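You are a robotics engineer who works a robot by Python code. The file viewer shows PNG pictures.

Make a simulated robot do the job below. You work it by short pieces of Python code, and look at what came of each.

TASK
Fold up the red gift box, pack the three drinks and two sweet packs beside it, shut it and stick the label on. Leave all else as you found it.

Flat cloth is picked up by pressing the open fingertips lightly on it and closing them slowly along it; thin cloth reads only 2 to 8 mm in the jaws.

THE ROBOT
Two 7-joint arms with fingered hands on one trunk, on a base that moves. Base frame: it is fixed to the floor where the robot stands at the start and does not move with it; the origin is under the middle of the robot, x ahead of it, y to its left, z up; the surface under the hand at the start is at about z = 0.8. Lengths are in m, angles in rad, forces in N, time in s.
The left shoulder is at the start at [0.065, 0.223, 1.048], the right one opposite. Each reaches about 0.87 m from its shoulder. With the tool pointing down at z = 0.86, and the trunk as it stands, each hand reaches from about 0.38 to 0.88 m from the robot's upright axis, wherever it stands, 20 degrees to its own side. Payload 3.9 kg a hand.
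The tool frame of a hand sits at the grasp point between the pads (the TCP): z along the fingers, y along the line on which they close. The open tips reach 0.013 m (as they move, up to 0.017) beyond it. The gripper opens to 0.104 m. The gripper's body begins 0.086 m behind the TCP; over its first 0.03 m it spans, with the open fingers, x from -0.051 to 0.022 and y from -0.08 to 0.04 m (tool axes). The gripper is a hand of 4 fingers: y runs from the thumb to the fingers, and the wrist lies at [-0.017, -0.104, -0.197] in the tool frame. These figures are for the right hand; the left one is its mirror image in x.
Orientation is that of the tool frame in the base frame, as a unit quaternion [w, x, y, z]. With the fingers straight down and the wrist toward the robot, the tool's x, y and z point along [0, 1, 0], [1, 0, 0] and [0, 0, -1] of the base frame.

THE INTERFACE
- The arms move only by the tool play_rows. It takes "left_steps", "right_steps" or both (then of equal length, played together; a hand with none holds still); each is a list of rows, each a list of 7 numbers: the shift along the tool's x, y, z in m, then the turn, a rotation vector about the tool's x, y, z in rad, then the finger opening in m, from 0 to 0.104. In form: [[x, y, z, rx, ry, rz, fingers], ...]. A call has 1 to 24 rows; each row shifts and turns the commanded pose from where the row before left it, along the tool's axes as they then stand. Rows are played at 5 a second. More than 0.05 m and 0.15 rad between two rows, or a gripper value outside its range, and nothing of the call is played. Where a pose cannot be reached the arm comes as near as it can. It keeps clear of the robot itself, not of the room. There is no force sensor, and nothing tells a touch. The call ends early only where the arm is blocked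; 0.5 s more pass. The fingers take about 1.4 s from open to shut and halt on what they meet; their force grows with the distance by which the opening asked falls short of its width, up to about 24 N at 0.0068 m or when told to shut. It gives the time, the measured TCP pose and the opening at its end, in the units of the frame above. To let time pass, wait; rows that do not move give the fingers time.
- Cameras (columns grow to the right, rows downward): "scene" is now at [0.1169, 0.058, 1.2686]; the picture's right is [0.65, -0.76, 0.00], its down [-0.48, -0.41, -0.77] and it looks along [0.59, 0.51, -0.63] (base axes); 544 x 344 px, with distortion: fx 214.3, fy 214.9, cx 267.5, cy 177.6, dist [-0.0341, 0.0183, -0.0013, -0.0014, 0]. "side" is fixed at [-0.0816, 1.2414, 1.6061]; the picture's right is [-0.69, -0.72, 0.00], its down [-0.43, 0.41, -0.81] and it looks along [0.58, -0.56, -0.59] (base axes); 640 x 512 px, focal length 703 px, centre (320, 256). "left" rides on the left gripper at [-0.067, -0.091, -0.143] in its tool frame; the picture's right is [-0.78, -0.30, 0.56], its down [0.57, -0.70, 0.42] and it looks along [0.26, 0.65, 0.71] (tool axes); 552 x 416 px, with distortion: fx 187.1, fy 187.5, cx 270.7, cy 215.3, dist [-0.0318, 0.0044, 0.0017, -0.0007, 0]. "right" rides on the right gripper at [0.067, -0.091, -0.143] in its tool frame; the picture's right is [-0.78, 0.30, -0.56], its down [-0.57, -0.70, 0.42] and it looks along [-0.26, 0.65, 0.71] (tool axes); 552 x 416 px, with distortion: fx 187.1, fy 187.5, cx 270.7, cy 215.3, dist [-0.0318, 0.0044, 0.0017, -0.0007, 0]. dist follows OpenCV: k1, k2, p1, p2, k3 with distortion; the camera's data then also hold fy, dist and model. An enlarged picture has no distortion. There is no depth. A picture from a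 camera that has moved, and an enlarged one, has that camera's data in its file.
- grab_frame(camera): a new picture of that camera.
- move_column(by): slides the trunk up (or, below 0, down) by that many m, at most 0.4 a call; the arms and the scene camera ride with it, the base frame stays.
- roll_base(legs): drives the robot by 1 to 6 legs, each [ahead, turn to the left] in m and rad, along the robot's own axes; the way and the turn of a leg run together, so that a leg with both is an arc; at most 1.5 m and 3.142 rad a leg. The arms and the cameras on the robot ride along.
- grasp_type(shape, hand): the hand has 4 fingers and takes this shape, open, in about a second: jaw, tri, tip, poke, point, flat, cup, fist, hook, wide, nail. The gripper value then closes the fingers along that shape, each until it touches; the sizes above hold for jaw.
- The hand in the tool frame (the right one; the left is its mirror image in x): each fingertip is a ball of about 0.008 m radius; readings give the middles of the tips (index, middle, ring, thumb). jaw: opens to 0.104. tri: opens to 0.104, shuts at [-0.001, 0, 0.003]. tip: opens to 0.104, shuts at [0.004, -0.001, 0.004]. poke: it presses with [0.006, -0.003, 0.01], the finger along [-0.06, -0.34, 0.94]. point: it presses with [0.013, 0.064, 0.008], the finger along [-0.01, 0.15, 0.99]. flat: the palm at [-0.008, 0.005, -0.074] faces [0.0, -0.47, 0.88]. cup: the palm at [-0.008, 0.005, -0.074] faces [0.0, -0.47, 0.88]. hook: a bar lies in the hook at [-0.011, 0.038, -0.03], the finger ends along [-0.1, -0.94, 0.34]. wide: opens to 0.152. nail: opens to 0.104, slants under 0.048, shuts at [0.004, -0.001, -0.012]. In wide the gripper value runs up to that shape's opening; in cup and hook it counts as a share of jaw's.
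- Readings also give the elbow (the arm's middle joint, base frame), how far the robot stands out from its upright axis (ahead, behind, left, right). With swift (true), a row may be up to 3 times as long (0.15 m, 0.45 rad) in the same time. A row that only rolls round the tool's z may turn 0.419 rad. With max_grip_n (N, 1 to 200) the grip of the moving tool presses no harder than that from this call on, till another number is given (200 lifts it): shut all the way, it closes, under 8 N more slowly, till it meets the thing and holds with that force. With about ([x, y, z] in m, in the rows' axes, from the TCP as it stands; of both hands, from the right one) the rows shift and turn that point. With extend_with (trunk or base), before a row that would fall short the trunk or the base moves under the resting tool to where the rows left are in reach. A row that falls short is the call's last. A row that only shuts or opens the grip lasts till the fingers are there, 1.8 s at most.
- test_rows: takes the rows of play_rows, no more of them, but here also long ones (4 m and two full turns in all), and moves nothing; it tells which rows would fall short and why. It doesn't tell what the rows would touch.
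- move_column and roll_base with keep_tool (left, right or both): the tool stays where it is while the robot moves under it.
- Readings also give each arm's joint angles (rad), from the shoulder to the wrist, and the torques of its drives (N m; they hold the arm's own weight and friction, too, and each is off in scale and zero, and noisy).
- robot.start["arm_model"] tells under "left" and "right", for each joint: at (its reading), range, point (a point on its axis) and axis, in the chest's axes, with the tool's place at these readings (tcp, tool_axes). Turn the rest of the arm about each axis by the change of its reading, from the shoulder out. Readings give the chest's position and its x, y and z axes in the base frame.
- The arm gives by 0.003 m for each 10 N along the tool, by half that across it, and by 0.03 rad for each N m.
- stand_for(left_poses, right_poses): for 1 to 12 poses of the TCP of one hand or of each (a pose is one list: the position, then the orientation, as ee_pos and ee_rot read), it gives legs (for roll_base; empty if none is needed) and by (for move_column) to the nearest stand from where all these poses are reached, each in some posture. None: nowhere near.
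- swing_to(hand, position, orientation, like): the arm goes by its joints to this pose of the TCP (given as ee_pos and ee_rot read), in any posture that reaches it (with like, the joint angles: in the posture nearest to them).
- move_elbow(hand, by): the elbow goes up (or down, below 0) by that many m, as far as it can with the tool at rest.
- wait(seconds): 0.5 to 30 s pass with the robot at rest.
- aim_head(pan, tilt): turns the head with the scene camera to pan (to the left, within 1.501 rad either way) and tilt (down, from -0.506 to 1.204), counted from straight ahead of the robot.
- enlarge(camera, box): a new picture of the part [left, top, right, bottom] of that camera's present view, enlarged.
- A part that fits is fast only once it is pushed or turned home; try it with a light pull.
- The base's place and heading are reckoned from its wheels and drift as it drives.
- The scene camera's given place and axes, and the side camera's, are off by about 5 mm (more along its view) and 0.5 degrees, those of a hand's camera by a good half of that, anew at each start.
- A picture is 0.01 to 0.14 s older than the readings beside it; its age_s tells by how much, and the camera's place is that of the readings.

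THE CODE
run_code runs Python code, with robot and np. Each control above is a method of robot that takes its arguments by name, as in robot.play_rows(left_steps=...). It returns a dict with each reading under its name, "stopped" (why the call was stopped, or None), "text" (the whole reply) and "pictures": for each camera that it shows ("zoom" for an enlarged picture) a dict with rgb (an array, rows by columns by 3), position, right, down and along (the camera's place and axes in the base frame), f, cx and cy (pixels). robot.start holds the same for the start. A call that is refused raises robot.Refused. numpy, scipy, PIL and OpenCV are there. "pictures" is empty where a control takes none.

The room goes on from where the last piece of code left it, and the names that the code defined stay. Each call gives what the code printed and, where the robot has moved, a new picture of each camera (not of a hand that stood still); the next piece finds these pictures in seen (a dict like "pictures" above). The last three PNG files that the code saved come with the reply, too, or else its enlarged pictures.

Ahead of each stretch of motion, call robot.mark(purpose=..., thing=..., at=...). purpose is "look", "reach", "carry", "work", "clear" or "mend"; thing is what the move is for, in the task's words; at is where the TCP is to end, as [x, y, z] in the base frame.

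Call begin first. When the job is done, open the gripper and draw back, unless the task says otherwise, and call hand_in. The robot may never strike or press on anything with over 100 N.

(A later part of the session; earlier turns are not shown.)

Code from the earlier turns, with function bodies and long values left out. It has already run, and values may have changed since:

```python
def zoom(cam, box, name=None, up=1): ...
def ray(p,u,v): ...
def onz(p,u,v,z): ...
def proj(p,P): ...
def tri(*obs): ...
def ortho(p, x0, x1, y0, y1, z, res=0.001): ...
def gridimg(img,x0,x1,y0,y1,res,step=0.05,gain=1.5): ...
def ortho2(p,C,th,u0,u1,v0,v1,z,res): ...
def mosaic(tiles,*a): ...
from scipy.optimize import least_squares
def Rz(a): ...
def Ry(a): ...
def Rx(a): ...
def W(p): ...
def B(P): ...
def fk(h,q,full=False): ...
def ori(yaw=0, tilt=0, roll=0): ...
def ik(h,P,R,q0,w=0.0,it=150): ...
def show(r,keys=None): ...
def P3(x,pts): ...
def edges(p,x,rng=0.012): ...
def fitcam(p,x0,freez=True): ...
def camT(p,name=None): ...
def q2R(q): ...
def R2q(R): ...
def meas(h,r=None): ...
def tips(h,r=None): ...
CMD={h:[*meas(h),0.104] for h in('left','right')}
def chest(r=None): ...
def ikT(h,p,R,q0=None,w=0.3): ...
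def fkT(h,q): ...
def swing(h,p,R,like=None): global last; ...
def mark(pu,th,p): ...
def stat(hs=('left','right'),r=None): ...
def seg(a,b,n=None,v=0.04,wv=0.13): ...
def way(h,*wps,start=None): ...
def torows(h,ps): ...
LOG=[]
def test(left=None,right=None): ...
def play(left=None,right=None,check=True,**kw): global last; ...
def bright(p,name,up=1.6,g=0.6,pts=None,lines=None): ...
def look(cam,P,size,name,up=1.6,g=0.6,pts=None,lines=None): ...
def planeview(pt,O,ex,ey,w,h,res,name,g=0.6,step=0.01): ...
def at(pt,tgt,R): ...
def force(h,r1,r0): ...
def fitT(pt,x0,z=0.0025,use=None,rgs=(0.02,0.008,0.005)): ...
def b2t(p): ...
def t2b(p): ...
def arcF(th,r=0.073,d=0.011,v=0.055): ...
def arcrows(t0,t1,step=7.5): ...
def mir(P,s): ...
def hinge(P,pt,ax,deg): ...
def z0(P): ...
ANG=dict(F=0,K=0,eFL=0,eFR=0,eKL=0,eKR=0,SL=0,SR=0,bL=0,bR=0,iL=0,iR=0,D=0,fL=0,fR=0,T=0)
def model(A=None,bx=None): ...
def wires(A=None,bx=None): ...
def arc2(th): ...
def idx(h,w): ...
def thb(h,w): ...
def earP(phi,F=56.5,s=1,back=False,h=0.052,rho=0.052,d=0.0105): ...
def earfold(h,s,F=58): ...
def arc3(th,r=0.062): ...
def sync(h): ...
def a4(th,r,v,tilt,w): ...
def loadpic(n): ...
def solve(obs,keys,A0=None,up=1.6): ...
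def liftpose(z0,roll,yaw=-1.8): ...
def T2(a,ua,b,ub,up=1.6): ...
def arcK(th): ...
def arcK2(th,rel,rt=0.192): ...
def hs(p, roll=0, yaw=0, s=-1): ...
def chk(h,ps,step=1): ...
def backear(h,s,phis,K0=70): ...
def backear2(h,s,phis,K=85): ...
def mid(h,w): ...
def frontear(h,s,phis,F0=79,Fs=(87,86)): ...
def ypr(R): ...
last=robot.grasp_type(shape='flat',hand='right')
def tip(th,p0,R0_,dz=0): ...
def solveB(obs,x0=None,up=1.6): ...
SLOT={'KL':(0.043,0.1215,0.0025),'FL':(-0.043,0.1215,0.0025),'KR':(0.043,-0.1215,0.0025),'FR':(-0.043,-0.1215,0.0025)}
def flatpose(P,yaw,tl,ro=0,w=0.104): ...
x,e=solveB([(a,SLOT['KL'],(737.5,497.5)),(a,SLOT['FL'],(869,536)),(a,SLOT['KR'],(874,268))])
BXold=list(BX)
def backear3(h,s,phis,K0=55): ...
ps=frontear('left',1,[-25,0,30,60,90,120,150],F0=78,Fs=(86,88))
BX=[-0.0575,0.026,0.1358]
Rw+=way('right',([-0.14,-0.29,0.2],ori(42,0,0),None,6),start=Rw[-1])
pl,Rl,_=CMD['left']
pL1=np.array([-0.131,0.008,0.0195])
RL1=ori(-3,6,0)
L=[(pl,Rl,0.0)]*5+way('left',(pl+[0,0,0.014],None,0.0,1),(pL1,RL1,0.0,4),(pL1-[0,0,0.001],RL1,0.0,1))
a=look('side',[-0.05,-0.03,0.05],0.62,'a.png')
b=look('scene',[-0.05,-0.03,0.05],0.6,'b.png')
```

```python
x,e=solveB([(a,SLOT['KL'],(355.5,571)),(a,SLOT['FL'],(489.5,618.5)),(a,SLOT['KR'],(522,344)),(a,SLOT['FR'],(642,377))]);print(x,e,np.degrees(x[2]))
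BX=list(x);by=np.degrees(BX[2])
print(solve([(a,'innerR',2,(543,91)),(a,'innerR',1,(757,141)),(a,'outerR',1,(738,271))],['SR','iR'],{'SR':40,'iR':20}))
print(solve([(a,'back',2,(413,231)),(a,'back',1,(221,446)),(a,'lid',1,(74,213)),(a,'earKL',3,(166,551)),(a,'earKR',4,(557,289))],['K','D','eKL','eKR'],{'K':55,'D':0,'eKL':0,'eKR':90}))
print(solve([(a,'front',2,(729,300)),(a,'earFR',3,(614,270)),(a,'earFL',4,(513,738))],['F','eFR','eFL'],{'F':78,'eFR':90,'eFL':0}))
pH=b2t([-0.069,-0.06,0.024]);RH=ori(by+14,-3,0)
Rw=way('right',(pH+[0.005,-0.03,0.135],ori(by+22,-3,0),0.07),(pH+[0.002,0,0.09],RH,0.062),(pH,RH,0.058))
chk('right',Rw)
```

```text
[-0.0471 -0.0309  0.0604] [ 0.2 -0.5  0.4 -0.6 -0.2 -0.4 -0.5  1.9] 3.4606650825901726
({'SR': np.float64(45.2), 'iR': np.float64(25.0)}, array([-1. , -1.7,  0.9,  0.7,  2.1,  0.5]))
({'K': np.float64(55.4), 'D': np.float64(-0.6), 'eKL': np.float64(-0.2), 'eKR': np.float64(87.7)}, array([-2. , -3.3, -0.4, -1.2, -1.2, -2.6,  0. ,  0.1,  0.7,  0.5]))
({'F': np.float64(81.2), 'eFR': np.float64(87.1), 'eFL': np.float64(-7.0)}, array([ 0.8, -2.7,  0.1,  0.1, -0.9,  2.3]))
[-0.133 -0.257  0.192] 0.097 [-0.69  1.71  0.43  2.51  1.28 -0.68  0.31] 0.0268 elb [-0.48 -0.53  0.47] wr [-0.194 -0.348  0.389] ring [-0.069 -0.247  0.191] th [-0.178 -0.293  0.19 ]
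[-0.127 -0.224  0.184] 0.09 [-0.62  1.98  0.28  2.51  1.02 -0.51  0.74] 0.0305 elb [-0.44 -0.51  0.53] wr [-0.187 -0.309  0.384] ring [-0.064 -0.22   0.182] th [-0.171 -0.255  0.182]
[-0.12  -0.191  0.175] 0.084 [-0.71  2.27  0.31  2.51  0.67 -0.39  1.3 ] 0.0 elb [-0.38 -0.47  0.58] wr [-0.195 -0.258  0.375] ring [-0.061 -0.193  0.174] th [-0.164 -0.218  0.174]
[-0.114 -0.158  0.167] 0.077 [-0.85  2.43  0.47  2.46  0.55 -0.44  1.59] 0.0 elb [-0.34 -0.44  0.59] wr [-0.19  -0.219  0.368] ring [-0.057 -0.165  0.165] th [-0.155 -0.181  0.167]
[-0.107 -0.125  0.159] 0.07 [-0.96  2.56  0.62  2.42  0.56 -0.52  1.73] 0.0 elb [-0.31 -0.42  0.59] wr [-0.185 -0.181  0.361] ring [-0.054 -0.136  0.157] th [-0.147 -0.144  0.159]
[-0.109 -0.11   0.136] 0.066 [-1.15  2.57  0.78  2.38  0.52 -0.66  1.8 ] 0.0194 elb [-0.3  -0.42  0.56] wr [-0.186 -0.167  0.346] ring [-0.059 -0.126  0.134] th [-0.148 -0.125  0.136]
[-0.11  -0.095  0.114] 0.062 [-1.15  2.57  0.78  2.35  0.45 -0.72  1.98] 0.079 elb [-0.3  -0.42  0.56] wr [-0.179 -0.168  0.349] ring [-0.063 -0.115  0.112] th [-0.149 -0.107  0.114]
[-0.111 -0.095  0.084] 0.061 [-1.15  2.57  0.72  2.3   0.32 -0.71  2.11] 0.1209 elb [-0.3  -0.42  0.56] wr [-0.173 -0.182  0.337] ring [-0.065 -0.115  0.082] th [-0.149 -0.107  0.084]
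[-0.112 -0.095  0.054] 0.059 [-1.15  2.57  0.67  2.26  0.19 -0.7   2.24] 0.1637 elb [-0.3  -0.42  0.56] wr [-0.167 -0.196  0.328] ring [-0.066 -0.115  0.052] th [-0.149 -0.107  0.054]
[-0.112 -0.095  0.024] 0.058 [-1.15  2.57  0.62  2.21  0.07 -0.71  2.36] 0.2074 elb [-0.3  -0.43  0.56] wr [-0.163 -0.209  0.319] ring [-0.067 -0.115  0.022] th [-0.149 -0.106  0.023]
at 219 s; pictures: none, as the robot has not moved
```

```python
ANG.update(F=80,K=55.4,D=-0.6,eKR=88,eFR=87,eFL=-7,SR=45,iR=25)
pA=b2t([-0.06,-0.06,0.125]);RA=ori(by+16,-14,0)
qn=np.array([0.0,0.5,-0.45,2.3,0.2,-1.5,0.3])
q1,e=ikT('right',pA,RA,qn,0.03);print(np.round(q1,2),e)
q0=np.array(last['right_joint angles'])
for t in np.linspace(0,1,7):
    p,R,pts=fkT('right',q0+(q1-q0)*t);print(np.round(p,3),ypr(R),np.round(pts[3],2))
q=q1
for p,R,w in way('right',(b2t([-0.066,-0.06,0.07]),ori(by+14,-8,0),0.062),(pH,RH,0.058),start=(pA,RA,0.07)):
    q,e=ikT('right',p,R,q,0.03);print(np.round(p,3),np.round(q,2),round(e,4))
pl,Rl,_=CMD['left']
e0=backear3('left',1,[-16])[0]
L=way('left',(pl+[0,0,0.003],None,0.03,2),(pl+[0.003,0,0.045],ori(-3,-4,0),0.06),(pl+[0.012,0.004,0.098],ori(-3,-14,0),0.066),
      ([-0.04,0.12,0.135],ori(-3,-8,-22),0.062),([0.035,0.205,0.11],hs(46,-4,4,1),0.062),(e0[0]+[-0.012,0.05,0.025],hs(38,-8,7,1),0.062),e0)
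chk('left',L);print(len(L))
```

```text
[ 0.26  0.41 -0.65  2.26  0.32 -1.8   0.58] 1.9345994050152947e-16
[-0.138 -0.29   0.201] [42.  -0.2  0.2] [-0.51 -0.53  0.46]
[-0.135 -0.337  0.178] [31.5 -3.1  0.1] [-0.53 -0.53  0.41]
[-0.134 -0.348  0.144] [23.5 -6.2  1.9] [-0.53 -0.52  0.34]
[-0.127 -0.321  0.111] [18.8 -9.7  4.1] [-0.51 -0.49  0.27]
[-0.115 -0.263  0.092] [ 17.4 -12.9   5.3] [-0.47 -0.45  0.22]
[-0.104 -0.183  0.096] [ 18.1 -14.7   4.1] [-0.42 -0.4   0.18]
[-0.103 -0.094  0.125] [ 19.5 -14.    0. ] [-0.37 -0.34  0.17]
[-0.106 -0.095  0.097] [ 0.21  0.51 -0.72  2.27  0.28 -1.65  0.65] 0.0
[-0.109 -0.095  0.07 ] [ 0.15  0.56 -0.78  2.25  0.19 -1.51  0.69] 0.0
[-0.111 -0.095  0.047] [ 0.1   0.58 -0.82  2.22  0.12 -1.39  0.71] 0.0
[-0.112 -0.095  0.024] [ 0.05  0.6  -0.85  2.18  0.04 -1.28  0.74] 0.0
[-0.131  0.008  0.02 ] 0.015 [-0.16  0.3  -0.92  2.08 -0.52 -1.25  0.91] 0.0 elb [-0.5   0.26  0.14] wr [-0.254  0.031  0.205] ring [-0.114  0.04   0.022] th [-0.147  0.009  0.016]
[-0.131  0.008  0.022] 0.03 [-0.16  0.31 -0.92  2.08 -0.52 -1.26  0.91] 0.0 elb [-0.5   0.27  0.14] wr [-0.254  0.031  0.206] ring [-0.106  0.04   0.024] th [-0.155  0.009  0.017]
[-0.13   0.008  0.042] 0.045 [-0.11  0.25 -0.88  2.13 -0.41 -1.41  0.82] 0.0 elb [-0.48  0.25  0.14] wr [-0.236  0.03   0.237] ring [-0.097  0.039  0.043] th [-0.161  0.01   0.039]
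[-0.128  0.008  0.064] 0.06 [-0.05  0.19 -0.84  2.15 -0.32 -1.56  0.74] 0.0 elb [-0.47  0.23  0.14] wr [-0.217  0.03   0.267] ring [-0.088  0.039  0.061] th [-0.167  0.01   0.064]
[-0.124  0.01   0.09 ] 0.063 [ 0.03  0.12 -0.78  2.16 -0.22 -1.73  0.68] 0.0 elb [-0.44  0.21  0.14] wr [-0.195  0.031  0.3  ] ring [-0.083  0.041  0.084] th [-0.164  0.012  0.094]
[-0.119  0.012  0.116] 0.066 [ 0.13  0.07 -0.71  2.16 -0.13 -1.89  0.65] 0.0 elb [-0.41  0.2   0.14] wr [-0.172  0.032  0.332] ring [-0.078  0.043  0.107] th [-0.16   0.014  0.124]
[-0.099  0.039  0.121] 0.065 [ 0.13  0.16 -0.6   2.21  0.02 -1.82  0.66] 0.0 elb [-0.41  0.23  0.14] wr [-0.157  0.078  0.333] ring [-0.059  0.07   0.109] th [-0.14   0.041  0.128]
[-0.08   0.066  0.126] 0.064 [ 0.12  0.27 -0.49  2.24  0.21 -1.73  0.69] 0.0 elb [-0.41  0.26  0.15] wr [-0.143  0.124  0.332] ring [-0.04   0.096  0.112] th [-0.12   0.068  0.131]
[-0.06   0.093  0.13 ] 0.063 [ 0.12  0.39 -0.38  2.25  0.39 -1.61  0.72] 0.0 elb [-0.41  0.3   0.16] wr [-0.128  0.169  0.329] ring [-0.021  0.122  0.115] th [-0.1    0.095  0.135]
[-0.04   0.12   0.135] 0.062 [ 0.11  0.49 -0.28  2.22  0.58 -1.49  0.72] 0.0 elb [-0.41  0.33  0.17] wr [-0.114  0.213  0.324] ring [-0.002  0.149  0.117] th [-0.08   0.121  0.138]
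[-0.021  0.141  0.129] 0.062 [ 0.07  0.55 -0.21  2.17  0.7  -1.32  0.68] 0.0 elb [-0.42  0.35  0.18] wr [-0.106  0.251  0.304] ring [0.018 0.169 0.11 ] th [-0.061  0.142  0.13 ]
[-0.002  0.162  0.122] 0.062 [ 0.04  0.58 -0.15  2.1   0.83 -1.18  0.6 ] 0.0 elb [-0.43  0.36  0.18] wr [-0.097  0.288  0.282] ring [0.037 0.189 0.103] th [-0.043  0.163  0.122]
[0.016 0.184 0.116] 0.062 [ 0.03  0.6  -0.09  2.    0.97 -1.06  0.5 ] 0.0 elb [-0.43  0.36  0.19] wr [-0.087  0.322  0.258] ring [0.056 0.208 0.096] th [-0.024  0.183  0.114]
[0.035 0.205 0.11 ] 0.062 [ 0.04  0.6  -0.03  1.89  1.14 -0.97  0.37] 0.0 elb [-0.43  0.36  0.19] wr [-0.077  0.355  0.232] ring [0.076 0.228 0.09 ] th [-0.005  0.204  0.105]
[0.06  0.206 0.096] 0.062 [ 0.12  0.58 -0.05  1.74  1.25 -0.93  0.25] 0.0 elb [-0.4   0.36  0.19] wr [-0.051  0.364  0.208] ring [0.101 0.228 0.076] th [0.02  0.205 0.091]
[0.084 0.207 0.082] 0.062 [ 0.21  0.56 -0.05  1.57  1.36 -0.92  0.1 ] 0.0 elb [-0.38  0.35  0.19] wr [-0.026  0.373  0.184] ring [0.127 0.227 0.062] th [0.044 0.207 0.076]
[0.109 0.209 0.068] 0.062 [ 0.31  0.52 -0.03  1.37  1.47 -0.94 -0.06] 0.0 elb [-0.35  0.34  0.2 ] wr [0.    0.381 0.16 ] ring [0.152 0.226 0.048] th [0.069 0.209 0.061]
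[0.115 0.184 0.056] 0.062 [ 0.35  0.45 -0.02  1.29  1.51 -0.94 -0.12] 0.0 elb [-0.34  0.32  0.19] wr [0.009 0.363 0.136] ring [0.158 0.199 0.034] th [0.075 0.184 0.049]
[0.121 0.159 0.043] 0.062 [ 0.39  0.39 -0.    1.18  1.55 -0.95 -0.19] 0.0 elb [-0.32  0.3   0.19] wr [0.017 0.344 0.111] ring [0.164 0.172 0.02 ] th [0.081 0.159 0.036]
19
at 219 s; pictures: none, as the robot has not moved
```

```python
last=robot.grasp_type(shape='jaw',hand='right');CMD['right'][2]=0.104
Rw=way('right',([-0.105,-0.265,0.195],ori(36,-14,0),0.09,4),([-0.085,-0.19,0.185],ori(28,-18,0),0.08,4),([-0.085,-0.12,0.16],ori(22,-18,0),0.07,4),(pA,RA,0.066,3))
mark('reach','red gift box: back left ear (left hand), floor (right hand)',pA)
play(L[:-2],Rw);stat()
print(B(last['right_elbow']) if 'right_elbow' in last else [k for k in last])
a=look('side',[-0.0,0.03,0.05],0.62,'a.png',lines=wires())
```

```text
Traceback (most recent call last):
  File "code91", line 4, in <module>
    play(L[:-2],Rw);stat()
    ~~~~^^^^^^^^^^^
  File "code20", line 11, in play
    if 'short' in t: raise RuntimeError('test: '+t[:700])
                     ^^^^^^^^^^^^^^^^^^^^^^^^^^^^^^^^^^^^
RuntimeError: test: right hand would fall short: row 11, 12, 13, 14, 15 (row 11: joint 1, 2 at its end (1 is at the shoulder); short by 0.006 m and 0.0 rad; another posture of the arm reaches the last pose; with extend_with the robot looks for a place from which the rows are in reach)
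left fingertips at the last pose, as now bent (base frame): [[0.612, 0.841, 0.872], [0.61, 0.854, 0.859], [0.606, 0.868, 0.846], [0.597, 0.844, 0.865]]
right fingertips at the last pose, as now bent (base frame): [[0.528, 0.54, 0.91], [0.543, 0.522, 0.908], [0.558, 0.503, 0.911], [0.441, 0.466, 0.939]]
at 220 s; pictures: scene, right, side
```

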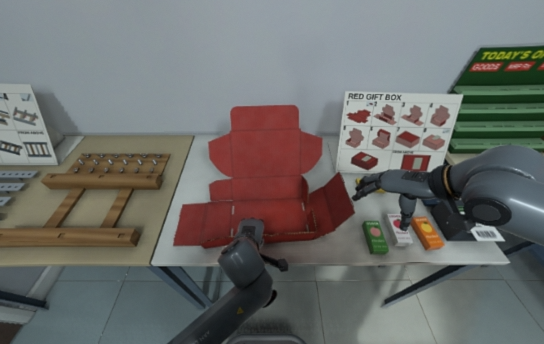

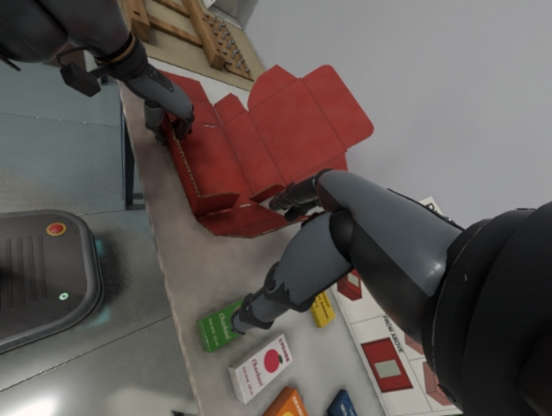

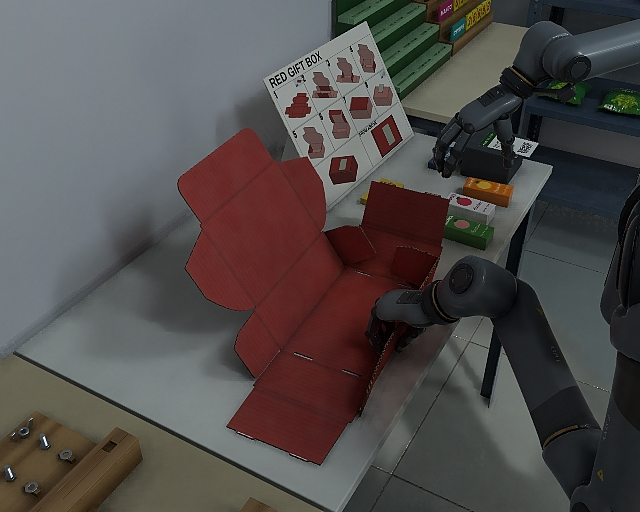

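```python
pB=np.array([-0.075,-0.235,0.185]);RB=ori(36,-6,0)
print(ikT('right',pB,RB,np.array([0.0,0.6,-0.3,2.3,0.8,-1.5,0.3]),0.03))
Rw=way('right',(pB,RB,0.085,3))
mark('reach','red gift box: back left ear (left hand), floor (right hand)',pA)
play(L[:6],Rw);stat(['right'])
last=robot.move_elbow(hand='right',by=-0.25);stat()
print([(k,last[k]) for k in last if 'elbow' in k])
Rw=way('right',([-0.075,-0.16,0.175],ori(27,-9,0),0.075,3),([-0.09,-0.105,0.15],ori(21,-12,0),0.07,3),(pA,RA,0.066,2))
chk('right',Rw,2);test(L[6:-2],Rw)
```

```text
(array([ 0.133 ,  0.9091, -0.1682,  2.377 ,  0.9751, -1.4885,  0.1829]), np.float64(5.023874828969185e-16))
right p [-0.0719 -0.2336  0.1856] dp mm [3.1 1.4 0.6] dR [0.003 0.006 0.003] w 0.0834 jaw q [-0.86  2.25  0.61  2.32  1.42 -0.44  0.55] tq [9.41, 1.71, 6.53, -2.1, -0.63, 0.51, 0.03]
   tips [[-0.0384, -0.1952, 0.1766], [-0.0251, -0.2126, 0.1767], [-0.0119, -0.2319, 0.1789], [-0.113, -0.2631, 0.1885]]
left p [-0.1189  0.0101  0.1155] dp mm [ 0.1 -1.9 -1. ] dR [-0.004 -0.002 -0.001] w 0.0659 jaw q [ 0.21  0.22 -0.76  2.18  0.02 -1.88  0.8 ] tq [8.98, -1.99, 2.03, 6.83, -0.84, 0.45, 0.01]
   tips [[-0.0799, -0.0025, 0.1016], [-0.0796, 0.0193, 0.1015], [-0.0767, 0.0409, 0.1053], [-0.1602, 0.0122, 0.1223]]
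right p [-0.0719 -0.234   0.1856] dp mm [3.1 1.  0.6] dR [0.    0.005 0.001] w 0.0834 jaw q [-1.12  2.18  0.87  2.3   1.38 -0.54  0.52] tq [10.46, -0.33, 7.41, -1.14, -0.87, 0.63, 0.0]
   tips [[-0.0384, -0.1957, 0.1765], [-0.0251, -0.2131, 0.1767], [-0.012, -0.2324, 0.179], [-0.1131, -0.2634, 0.1885]]
[('left_elbow', [0.1239, 0.735, 0.9509]), ('right_elbow', [0.3403, 0.0413, 1.35])]
[-0.075 -0.21   0.182] 0.082 [-0.84  2.36  0.57  2.34  1.25 -0.41  0.84] 0.0 elb [-0.36 -0.46  0.59] wr [-0.133 -0.268  0.39 ] ring [-0.016 -0.211  0.176] th [-0.117 -0.237  0.185]
[-0.075 -0.16   0.175] 0.075 [-0.91  2.53  0.68  2.32  1.12 -0.48  1.21] 0.0 elb [-0.32 -0.42  0.59] wr [-0.132 -0.208  0.386] ring [-0.02  -0.169  0.168] th [-0.116 -0.181  0.18 ]
[-0.085 -0.123  0.158] 0.072 [-1.15  2.57  0.93  2.29  1.06 -0.66  1.34] 0.01 elb [-0.3  -0.42  0.56] wr [-0.136 -0.169  0.376] ring [-0.033 -0.137  0.15 ] th [-0.126 -0.141  0.164]
[-0.097 -0.1    0.137] 0.068 [-1.15  2.57  0.94  2.28  1.02 -0.69  1.49] 0.0652 elb [-0.3  -0.42  0.56] wr [-0.133 -0.167  0.382] ring [-0.047 -0.117  0.128] th [-0.137 -0.114  0.145]
[-0.103 -0.094  0.125] 0.066 [-1.15  2.57  0.93  2.28  0.99 -0.7   1.54] 0.0845 elb [-0.3  -0.42  0.56] wr [-0.134 -0.169  0.379] ring [-0.055 -0.112  0.115] th [-0.142 -0.108  0.133]
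left every row is in reach
left fingertips at the last pose, as now bent (base frame): [[0.645, 0.847, 0.88], [0.645, 0.861, 0.863], [0.643, 0.878, 0.848], [0.565, 0.836, 0.861]]
right right hand would fall short: row 5, 6, 7, 8 (row 5: joint 1, 2 at its end (1 is at the shoulder); short by 0.004 m and 0.0 rad; another posture of the arm reaches the last pose; with extend_with the robot looks for a place from which the rows are in reach)
right fingertips at the last pose, as now bent (base frame): [[0.521, 0.533, 0.91], [0.534, 0.516, 0.91], [0.548, 0.498, 0.913], [0.449, 0.467, 0.936]]
at 224 s; pictures: scene, right, left, side
```

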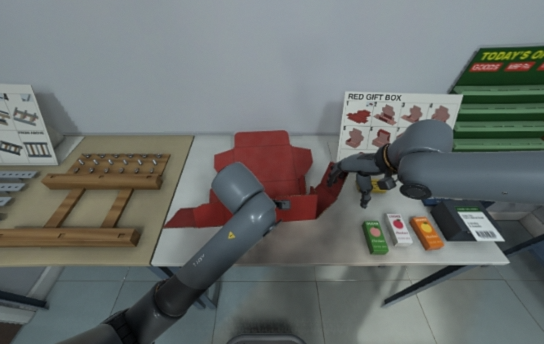

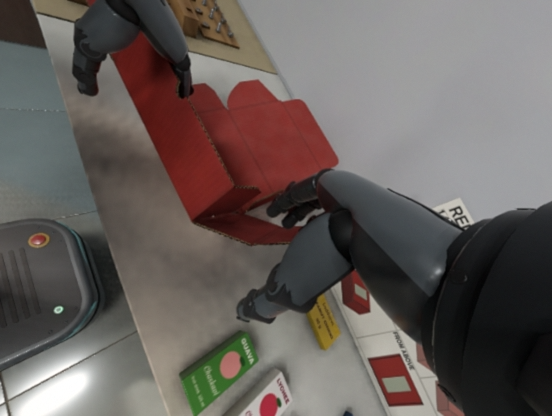

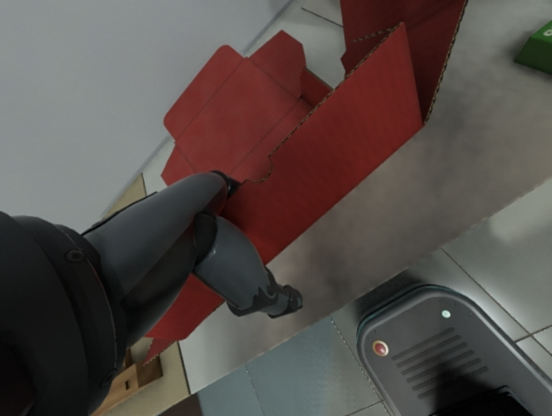

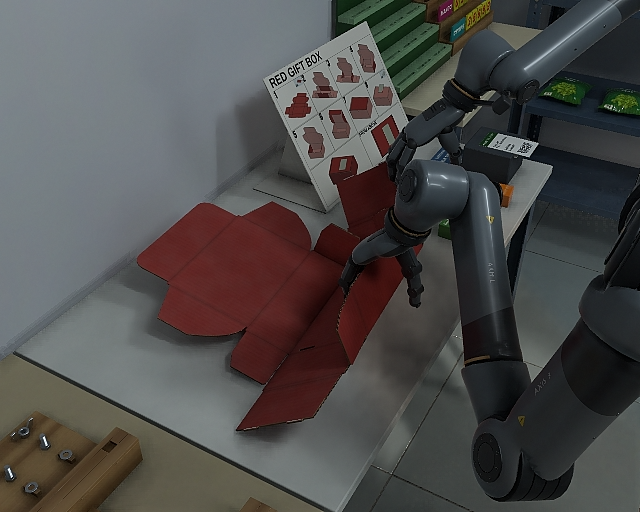

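```python
a=look('side',[0.05,-0.0,0.05],0.62,'a.png');c=look('right',[-0.03,-0.03,0.08],0.35,'c.png');b=look('left',[-0.07,-0.03,0.1],0.3,'b.png')
for r in LOG[-1:]: print(r['text'][:1500])
```

```text
clock: 223.0
left_ee_pos: [0.4437, 0.5927, 0.9153]
left_ee_rot: [-0.074, 0.613, 0.781, -0.097]
left_width: 0.0659
left_shape: jaw
left_fingertips: [[-0.0105, 0.0418, 0.0041], [0.0113, 0.0409, 0.0043], [0.033, 0.0417, 0.0001], [-0.0001, -0.0418, 0.0033]]
left_joint angles: [0.208, 0.213, -0.761, 2.185, 0.016, -1.888, 0.799]
left_joint torques: [9.66, -2.09, 2.32, 6.92, -0.78, 0.47, -0.02]
left_elbow: [0.1239, 0.735, 0.9509]
right_ee_pos: [0.5595, 0.3731, 0.9856]
right_ee_rot: [-0.02, 0.317, 0.947, -0.05]
right_width: 0.0834
right_shape: jaw
right_fingertips: [[0.0112, 0.0503, 0.0037], [-0.0107, 0.0508, 0.0034], [-0.034, 0.0498, 0.0011], [0.0005, -0.0506, 0.0026]]
right_joint angles: [-0.862, 2.253, 0.607, 2.32, 1.421, -0.445, 0.55]
right_joint torques: [9.41, 1.71, 6.53, -2.1, -0.63, 0.51, 0.03]
right_elbow: [0.3372, 0.0536, 1.3708]
left joints allow a turn about the tool's z of: [4.363, -0.349]
right joints allow a turn about the tool's z of: [1.396, 0.0]
trunk travel left (down, up): [-0.68, 0.26]
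robot x, y, heading: [0.0512, 0.4436, 0.289]
stands out: [0.551, 0.235, 0.336, 0.534]
chest position: [0.0506, 0.441, 1.2261]
chest axes: [[0.9575, 0.2884, -0.0002], [-0.2884, 0.9575, 0.0002], [0.0003, -0.0001, 1.0]]
head pan, tilt: [0.002, 0.85]
at 224 s; pictures: a.png, c.png, b.png
```

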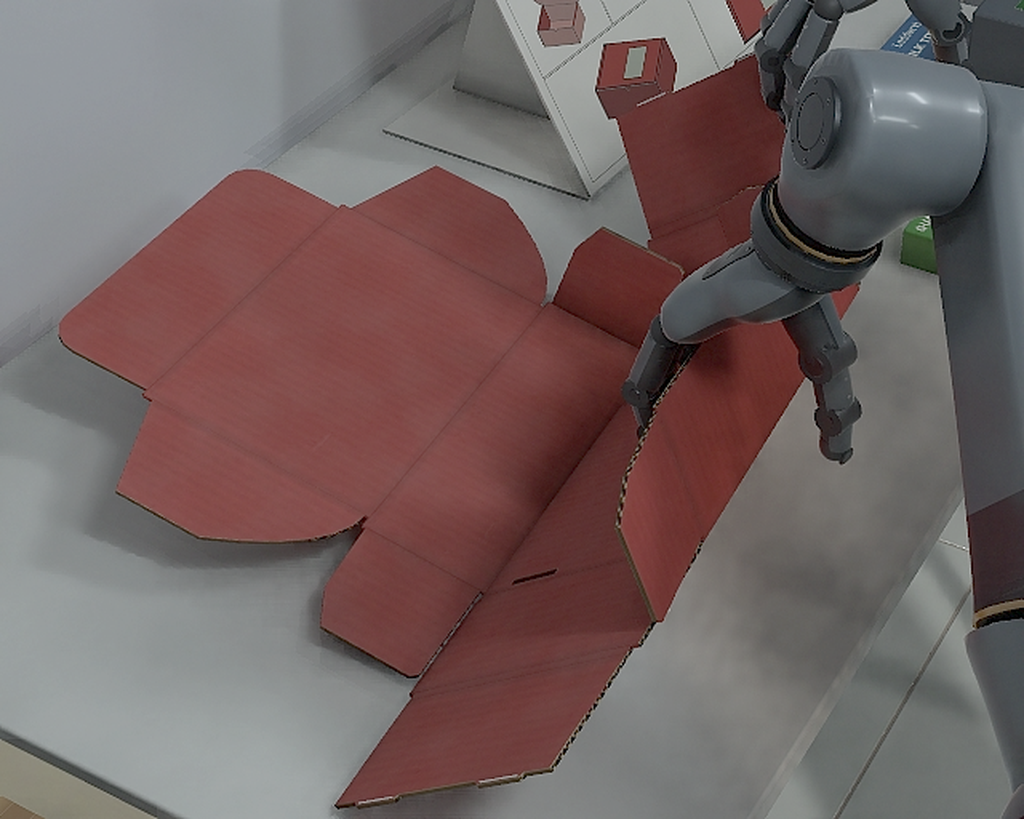

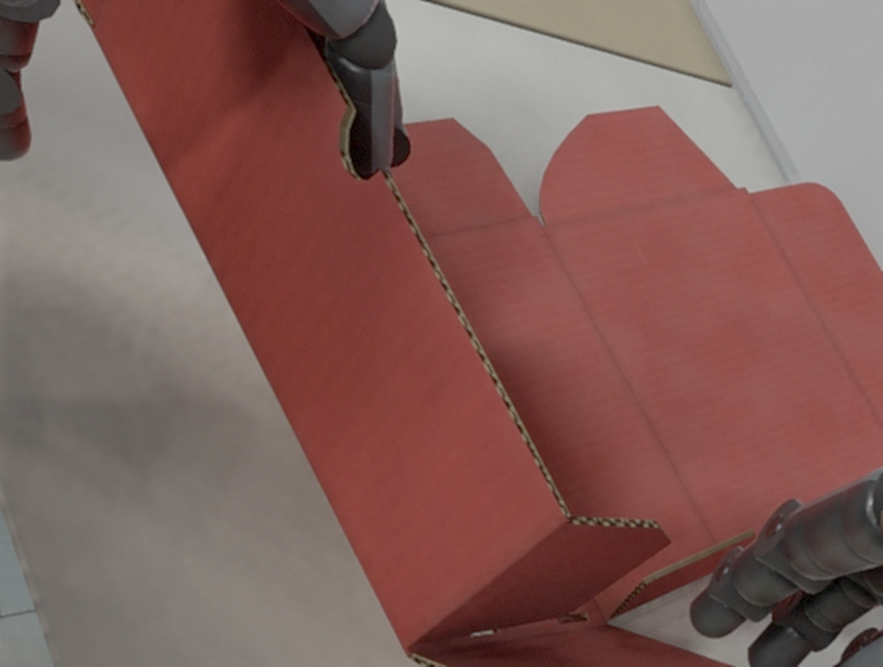

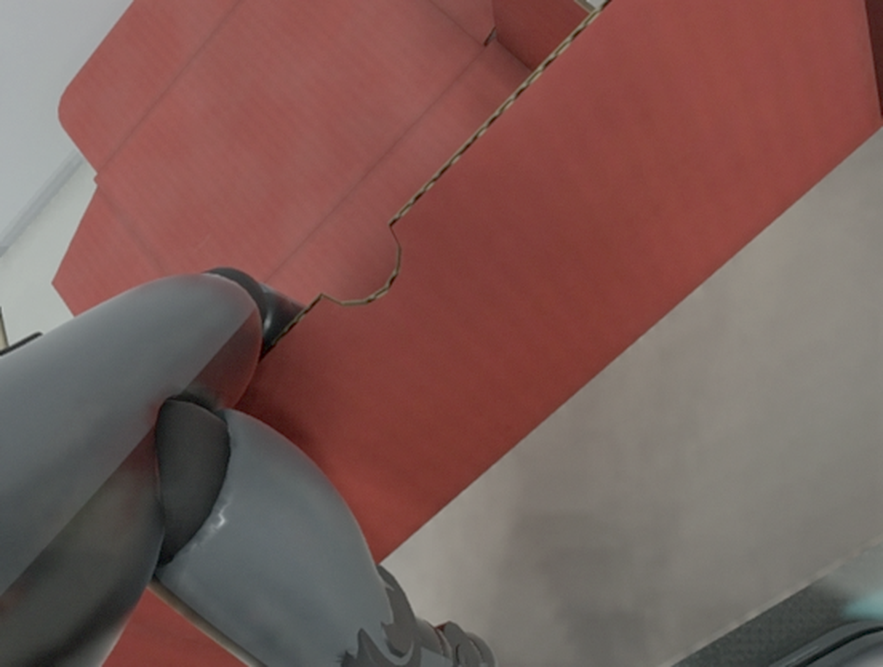

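```python
def tmodel(x,A):
    M=model(A,[0,0,0]);Q=Ry(np.radians(x[3]));pv=np.array([0.0815,0,0])
    return {k:((v-pv)@Q.T+pv)@Rz(x[2]).T+[x[0],x[1],0] for k,v in M.items()}
obs=[(a,'innerL',2,(336,806)),(a,'innerL',1,(554,770)),(a,'outerL',2,(411,695)),(a,'back',1,(362,528)),(a,'back',2,(551,304)),(a,'lid',1,(145,398)),(a,'lid',2,(344,206)),(a,'innerR',2,(617,120)),(a,'floor',1,(483,593)),(a,'floor',0,(655,622))]
def res(x):
    M=tmodel(x,dict(K=x[4],D=x[5],SL=x[6]));return np.concatenate([proj(pt,M[k][i])[0]*1.6-uv for pt,k,i,uv in obs])
s=least_squares(res,[*BX,27,45,0,0]);print(np.round(s.x,4),np.round(s.fun,1))
M=tmodel(s.x,dict(K=s.x[4],D=s.x[5]));print(M['innerR'].round(3),M['front'].round(3),M['tuck'].round(3))
def swivel(h,p,R,q,sgn,n=40):
    out=[]
    for i in range(n):
        _,_,pts,ax=fk(h,q,True);pp=fk(h,q)[0];J=np.vstack([np.cross(ax,pp-pts).T,ax.T]);v=np.linalg.svd(J)[2][-1]
        if i==0: v=v*np.sign(-v[1])*sgn
        else: v=v*np.sign(v@vp)
        vp=v;q=q+0.1*v;out.append(q.copy())
    return np.array(out)
q0=np.array(last['right_joint angles'])
for p,R in ((np.array([-0.03,-0.33,0.22]),ori(36,-6,0)),(np.array([0.02,-0.33,0.22]),ori(30,0,0)),(np.array([0.03,-0.30,0.24]),ori(36,0,0))):
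    q=q0.copy()
    for pp,RR_,w in way('right',(p,R,None)): q,e=ikT('right',pp,RR_,q,0.03)
    S=swivel('right',p,R,q,1);print(p,np.round(q,2),e);print(np.round(S[::5,:4],2).tolist())
```

```text
[-0.0649 -0.0206  0.0707 30.931  51.2314 -6.9347  3.8141] [-19.9  -1.9  -8.7  19.1 -13.6   3.4  -2.6  -0.1  -0.4  -2.9  -7.2  -0.8  -2.8  -0.3   8.   -1.1  -6.1  14.6  54.  -47.5]
[[-0.074 -0.213  0.138]
 [-0.03  -0.237  0.202]
 [ 0.099 -0.228  0.124]
 [ 0.061 -0.203  0.057]] [[-0.131  0.1    0.085]
 [-0.102  0.102  0.163]
 [-0.084 -0.147  0.163]
 [-0.114 -0.149  0.085]] [[ 0.242  0.114  0.067]
 [ 0.296  0.118  0.08 ]
 [ 0.317  0.099  0.084]
 [ 0.33  -0.085  0.084]
 [ 0.312 -0.107  0.08 ]
 [ 0.257 -0.111  0.067]]
[-0.03 -0.33  0.22] [-0.7   2.2   0.52  2.07  2.02 -0.56 -0.1 ] 3.4278642024158106e-16
[[-0.75, 2.17, 0.58, 2.07], [-1.07, 2.09, 0.92, 2.06], [-1.41, 2.06, 1.27, 2.05], [-1.76, 2.05, 1.62, 2.04], [-2.11, 2.06, 1.97, 2.05], [-2.46, 2.08, 2.32, 2.06], [-2.79, 2.15, 2.68, 2.08], [-3.02, 2.35, 2.99, 2.1]]
[ 0.02 -0.33  0.22] [-0.85  2.3   0.61  1.95  2.03 -0.4  -0.02] 2.729299565136566e-16
[[-0.9, 2.27, 0.66, 1.95], [-1.19, 2.18, 0.99, 1.94], [-1.52, 2.14, 1.34, 1.94], [-1.86, 2.13, 1.69, 1.93], [-2.19, 2.15, 2.05, 1.94], [-2.52, 2.2, 2.4, 1.95], [-2.8, 2.34, 2.75, 1.97], [-2.94, 2.61, 3.01, 1.97]]
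[ 0.03 -0.3   0.24] [-0.91  2.34  0.75  1.89  2.17 -0.47 -0.17] 3.7340078013295947e-16
[[-0.95, 2.32, 0.8, 1.89], [-1.24, 2.23, 1.12, 1.89], [-1.56, 2.2, 1.47, 1.89], [-1.89, 2.2, 1.82, 1.9], [-2.22, 2.23, 2.17, 1.91], [-2.52, 2.32, 2.52, 1.92], [-2.74, 2.52, 2.84, 1.93], [-2.82, 2.81, 3.06, 1.93]]
at 224 s; pictures: none, as the robot has not moved
```

```python
for p,R in ((np.array([-0.06,-0.2,0.21]),ori(28,-4,0)),(np.array([-0.04,-0.30,0.22]),ori(36,0,0))):
    q1,e=ikT('right',p,R,np.array([0.2,0.9,-0.2,2.3,1.0,-1.45,0.2]),0.03);print(np.round(q1,2),e)
    for t in np.linspace(0,1,9):
        pp,RR_,pts=fkT('right',q0+(q1-q0)*t);print('  ',np.round(pp,3),ypr(RR_),np.round(pts[3],2))
```

```text
[ 0.29  1.   -0.33  2.4   0.9  -1.45  0.49] 4.864525890940356e-16
   [-0.072 -0.236  0.186] [36.1 -6.3  0.1] [-0.38 -0.49  0.55]
   [-0.063 -0.301  0.206] [28.6 -6.3 -5.4] [-0.42 -0.51  0.54]
   [-0.065 -0.348  0.218] [22.  -5.7 -8.1] [-0.45 -0.52  0.52]
   [-0.07  -0.374  0.22 ] [17.1 -5.  -8.3] [-0.47 -0.53  0.48]
   [-0.073 -0.378  0.213] [14.4 -4.7 -6.8] [-0.48 -0.54  0.44]
   [-0.072 -0.359  0.204] [14.2 -4.7 -4.4] [-0.47 -0.53  0.39]
   [-0.067 -0.32   0.198] [16.5 -4.7 -1.9] [-0.45 -0.52  0.35]
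   [-0.061 -0.265  0.199] [21.3 -4.5 -0.2] [-0.42 -0.51  0.31]
   [-0.06 -0.2   0.21] [28. -4. -0.] [-0.37 -0.48  0.28]
[ 0.09  1.07  0.03  2.26  1.22 -1.32  0.03] 2.4349389227806486e-16
   [-0.072 -0.236  0.186] [36.1 -6.3  0.1] [-0.38 -0.49  0.55]
   [-0.056 -0.297  0.212] [30.7 -5.4 -5.5] [-0.42 -0.51  0.54]
   [-0.052 -0.346  0.232] [26.2 -4.2 -8.8] [-0.45 -0.52  0.52]
   [-0.054 -0.381  0.242] [22.8 -3.2 -9.8] [-0.47 -0.53  0.49]
   [-0.057 -0.399  0.243] [21.2 -2.4 -9. ] [-0.49 -0.53  0.45]
   [-0.058 -0.399  0.237] [21.5 -1.9 -7. ] [-0.49 -0.54  0.41]
   [-0.055 -0.382  0.228] [24.1 -1.5 -4.4] [-0.48 -0.53  0.37]
   [-0.048 -0.348  0.221] [28.9 -0.9 -1.9] [-0.45 -0.52  0.33]
   [-0.04 -0.3   0.22] [36. -0. -0.] [-0.42 -0.5   0.29]
at 224 s; pictures: none, as the robot has not moved
```

```python
obs=[(a,'innerL',2,(336,806)),(a,'innerL',1,(554,770)),(a,'outerL',2,(411,695)),(a,'back',1,(362,528)),(a,'back',2,(551,304)),(a,'lid',1,(145,398)),(a,'lid',2,(344,206)),(a,'innerR',2,(617,120)),(a,'floor',1,(483,593)),(a,'outerL',1,(636,647))]
s=least_squares(res,[*BX,27,45,0,0]);print(np.round(s.x,4),np.round(s.fun,1))
M=tmodel(s.x,dict(K=s.x[4],D=s.x[5]));print(M['innerR'].round(3),M['front'].round(3))
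```

```text
[-0.0628 -0.0309  0.0711 35.7976 48.4495  1.4797 -0.4308] [ 0.4  0.9 -3.   1.6 -0.6 -1.2  1.   0.3  0.4  0.  -0.6 -1.2  0.8  1.3 -1.4 -4.   0.3  2.3  3.1 -1.7]
[[-0.06  -0.222  0.146]
 [-0.011 -0.246  0.206]
 [ 0.112 -0.238  0.118]
 [ 0.068 -0.213  0.054]] [[-0.122  0.09   0.096]
 [-0.085  0.093  0.171]
 [-0.068 -0.157  0.171]
 [-0.104 -0.159  0.096]]
at 224 s; pictures: none, as the robot has not moved
```

```python
BX=[-0.0628,-0.0309,0.0711];by=np.degrees(BX[2]);ANG['K']=48
sync('right')
pl,Rl,_=CMD['left']
L=way('left',([-0.128,0.012,0.088],ori(-3,-12,0),0.066,2),([-0.137,0.02,0.055],ori(-5,-7,0),0.066,2),(b2t([-0.073,0.065,0.028]),ori(by-12,-3,0),0.066,2),(b2t([-0.072,0.072,0.013]),ori(by-14,-3,0),0.066,2))
Rw=way('right',(CMD['right'][0]+[0.012,-0.002,0.035],None,None,2))
chk('left',L,2)
mark('mend','red gift box: lay it flat again',L[-1][0])
play(L,Rw);stat()
a=look('side',[0.0,-0.03,0.05],0.62,'a.png',lines=wires())
```

```text
[-0.124  0.012  0.102] 0.066 [ 0.18  0.26 -0.8   2.19  0.   -1.83  0.83] 0.0 elb [-0.39  0.25  0.15] wr [-0.18   0.032  0.317] ring [-0.082  0.043  0.093] th [-0.165  0.014  0.109]
[-0.132  0.016  0.072] 0.066 [ 0.09  0.34 -0.86  2.2  -0.08 -1.68  0.86] 0.0 elb [-0.42  0.27  0.15] wr [-0.202  0.038  0.283] ring [-0.09   0.046  0.065] th [-0.174  0.019  0.076]
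[-0.139  0.024  0.042] 0.066 [-0.01  0.4  -0.89  2.19 -0.17 -1.49  0.84] 0.0 elb [-0.45  0.29  0.15] wr [-0.223  0.051  0.246] ring [-0.094  0.053  0.038] th [-0.18   0.029  0.043]
[-0.14   0.032  0.02 ] 0.066 [-0.07  0.45 -0.88  2.17 -0.2  -1.36  0.82] 0.0 elb [-0.47  0.3   0.16] wr [-0.23   0.064  0.222] ring [-0.094  0.059  0.018] th [-0.182  0.039  0.02 ]
[-0.14   0.036  0.013] 0.066 [-0.08  0.46 -0.88  2.16 -0.19 -1.33  0.8 ] 0.0 elb [-0.47  0.31  0.16] wr [-0.229  0.069  0.215] ring [-0.094  0.061  0.011] th [-0.181  0.043  0.013]
left p [-0.1388  0.0351  0.0182] dp mm [ 0.9 -0.8  5.2] dR [-0.    -0.016  0.001] w 0.066 jaw q [-0.05  0.49 -0.9   2.17 -0.18 -1.33  0.84] tq [3.13, 1.6, 2.14, 4.71, -0.54, -0.17, -0.03]
   tips [[-0.0996, 0.0176, 0.0125], [-0.0967, 0.0392, 0.0124], [-0.0921, 0.0604, 0.0166], [-0.1801, 0.0421, 0.0164]]
right p [-0.0641 -0.2383  0.2195] dp mm [-4.2 -2.2 -1.1] dR [ 0.003 -0.002  0.002] w 0.0834 jaw q [-0.98  2.17  0.86  2.28  1.58 -0.61  0.4 ] tq [9.11, 0.92, 7.44, -1.82, -0.88, 0.7, 0.06]
   tips [[-0.0306, -0.1999, 0.2106], [-0.0173, -0.2173, 0.2107], [-0.0041, -0.2365, 0.213], [-0.1052, -0.2677, 0.2222]]
at 226 s; pictures: scene, right, left, side, a.png
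```

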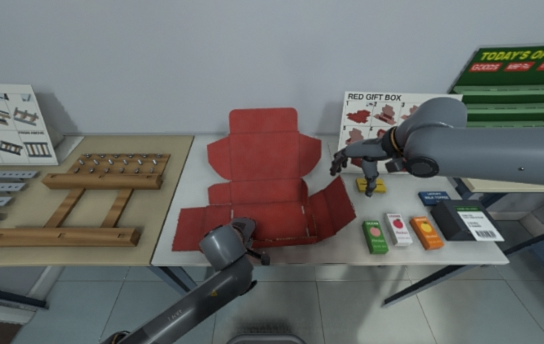

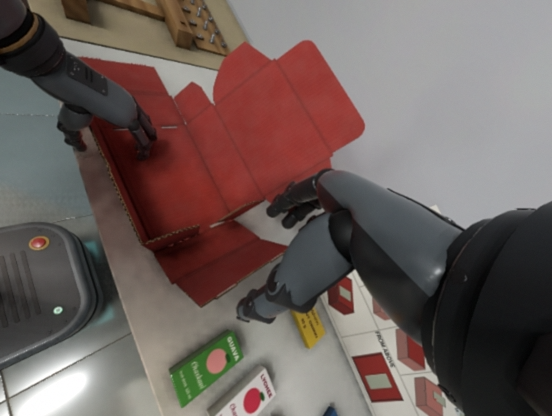

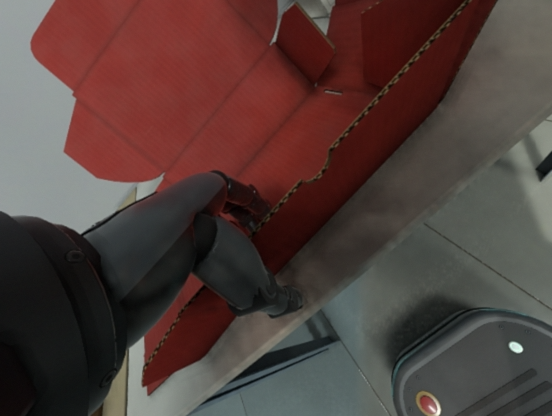

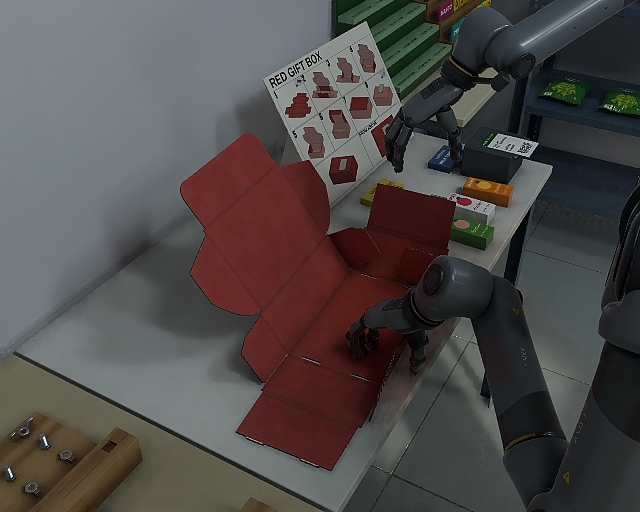

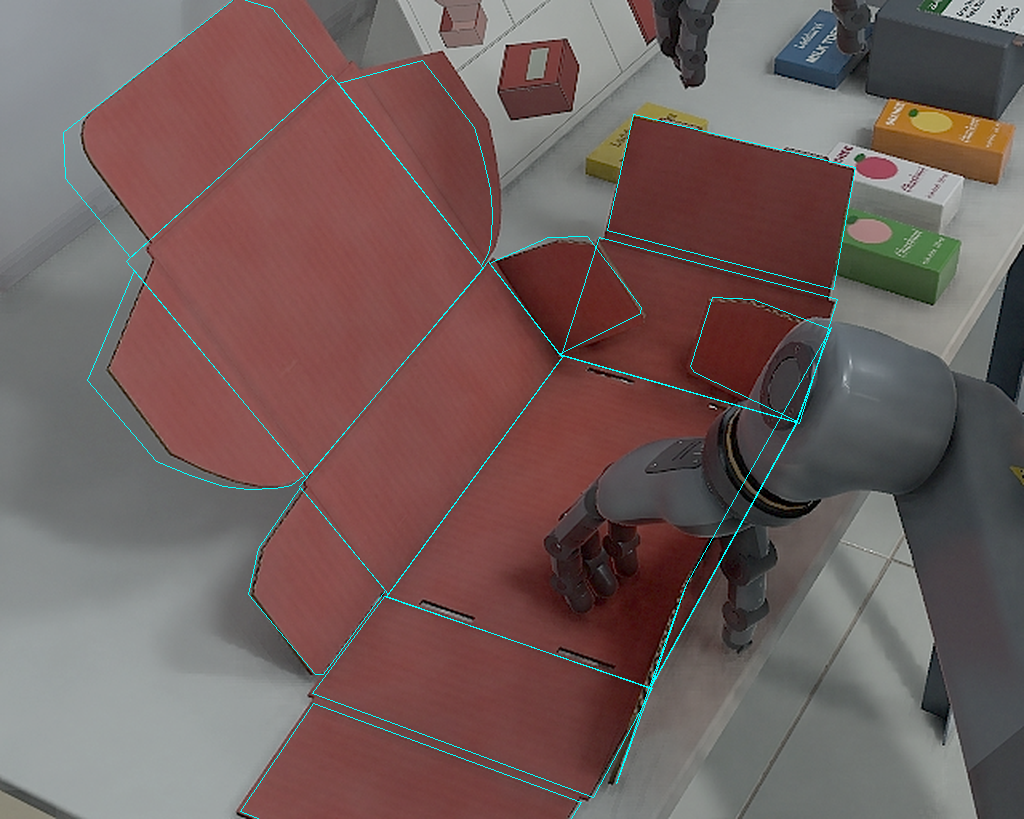

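```python
x,e=solveB([(a,SLOT['KL'],(448,610)),(a,SLOT['FL'],(586,659)),(a,SLOT['KR'],(611,375))]);print(x,e,np.degrees(x[2]))
BX=list(x);by=np.degrees(BX[2])
print(solve([(a,'back',2,(496,262)),(a,'back',1,(303,488)),(a,'lid',1,(147,247)),(a,'earKL',3,(250,593))],['K','D','eKL'],{'K':55,'D':0,'eKL':0}))
q0=np.array(last['right_joint angles'])
p,R=np.array([-0.062,-0.17,0.195]),ori(26,-6,0)
q1,e=ikT('right',p,R,np.array([0.3,0.8,-0.4,2.3,0.8,-1.6,0.4]),0.03);print(np.round(q1,2),e)
for t in np.linspace(0,1,7):
    pp,RR_,pts=fkT('right',q0+(q1-q0)*t);print('  ',np.round(pp,3),ypr(RR_),np.round(pts[3],2))
mark('reach','red gift box: floor, to hold it',p)
swing('right',p,R,q1);stat()
```

```text
[-0.0616 -0.0291  0.0706] [-0.5  0.4  0.3 -0.7  0.2  0.4] 4.045082033623612
({'K': np.float64(52.7), 'D': np.float64(0.7), 'eKL': np.float64(-0.6)}, array([-3.3, -2.7,  0.6, -3.9,  0.3,  0.6,  0.2,  0.8]))
[ 0.36  0.9  -0.46  2.38  0.8  -1.53  0.57] 5.594386099788126e-16
   [-0.063 -0.238  0.219] [36.2 -6.1  0.1] [-0.39 -0.49  0.56]
   [-0.06  -0.323  0.234] [25.6 -6.3 -5.2] [-0.44 -0.51  0.53]
   [-0.068 -0.371  0.229] [17.6 -6.1 -6.1] [-0.47 -0.53  0.48]
   [-0.074 -0.374  0.209] [13.5 -6.4 -4.1] [-0.48 -0.54  0.42]
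   [-0.07  -0.335  0.189] [13.8 -7.  -1.2] [-0.46 -0.53  0.35]
   [-0.062 -0.263  0.181] [18.4 -7.1  0.8] [-0.41 -0.5   0.3 ]
   [-0.062 -0.17   0.195] [26. -6.  0.] [-0.35 -0.46  0.26]
left p [-0.1386  0.0354  0.0182] dp mm [ 1.2 -0.4  5.2] dR [-0.005 -0.013 -0.007] w 0.0644 jaw q [-0.05  0.49 -0.9   2.17 -0.18 -1.32  0.84] tq [3.0, 1.78, 2.28, 4.69, -0.41, -0.38, 0.0]
   tips [[-0.1018, 0.0177, 0.0136], [-0.0965, 0.0392, 0.0123], [-0.0917, 0.0604, 0.0164], [-0.1798, 0.0428, 0.0165]]
right p [-0.0627 -0.1702  0.1945] dp mm [-0.7 -0.2 -0.5] dR [-0.002  0.001 -0.001] w 0.0834 jaw q [ 0.36  0.91 -0.46  2.38  0.8  -1.52  0.58] tq [9.89, 4.65, 6.65, 4.07, -0.89, 0.57, 0.01]
   tips [[-0.023, -0.1384, 0.1855], [-0.013, -0.1579, 0.1857], [-0.0034, -0.1792, 0.1881], [-0.1084, -0.1919, 0.1973]]
at 229 s; pictures: scene, right, side
```

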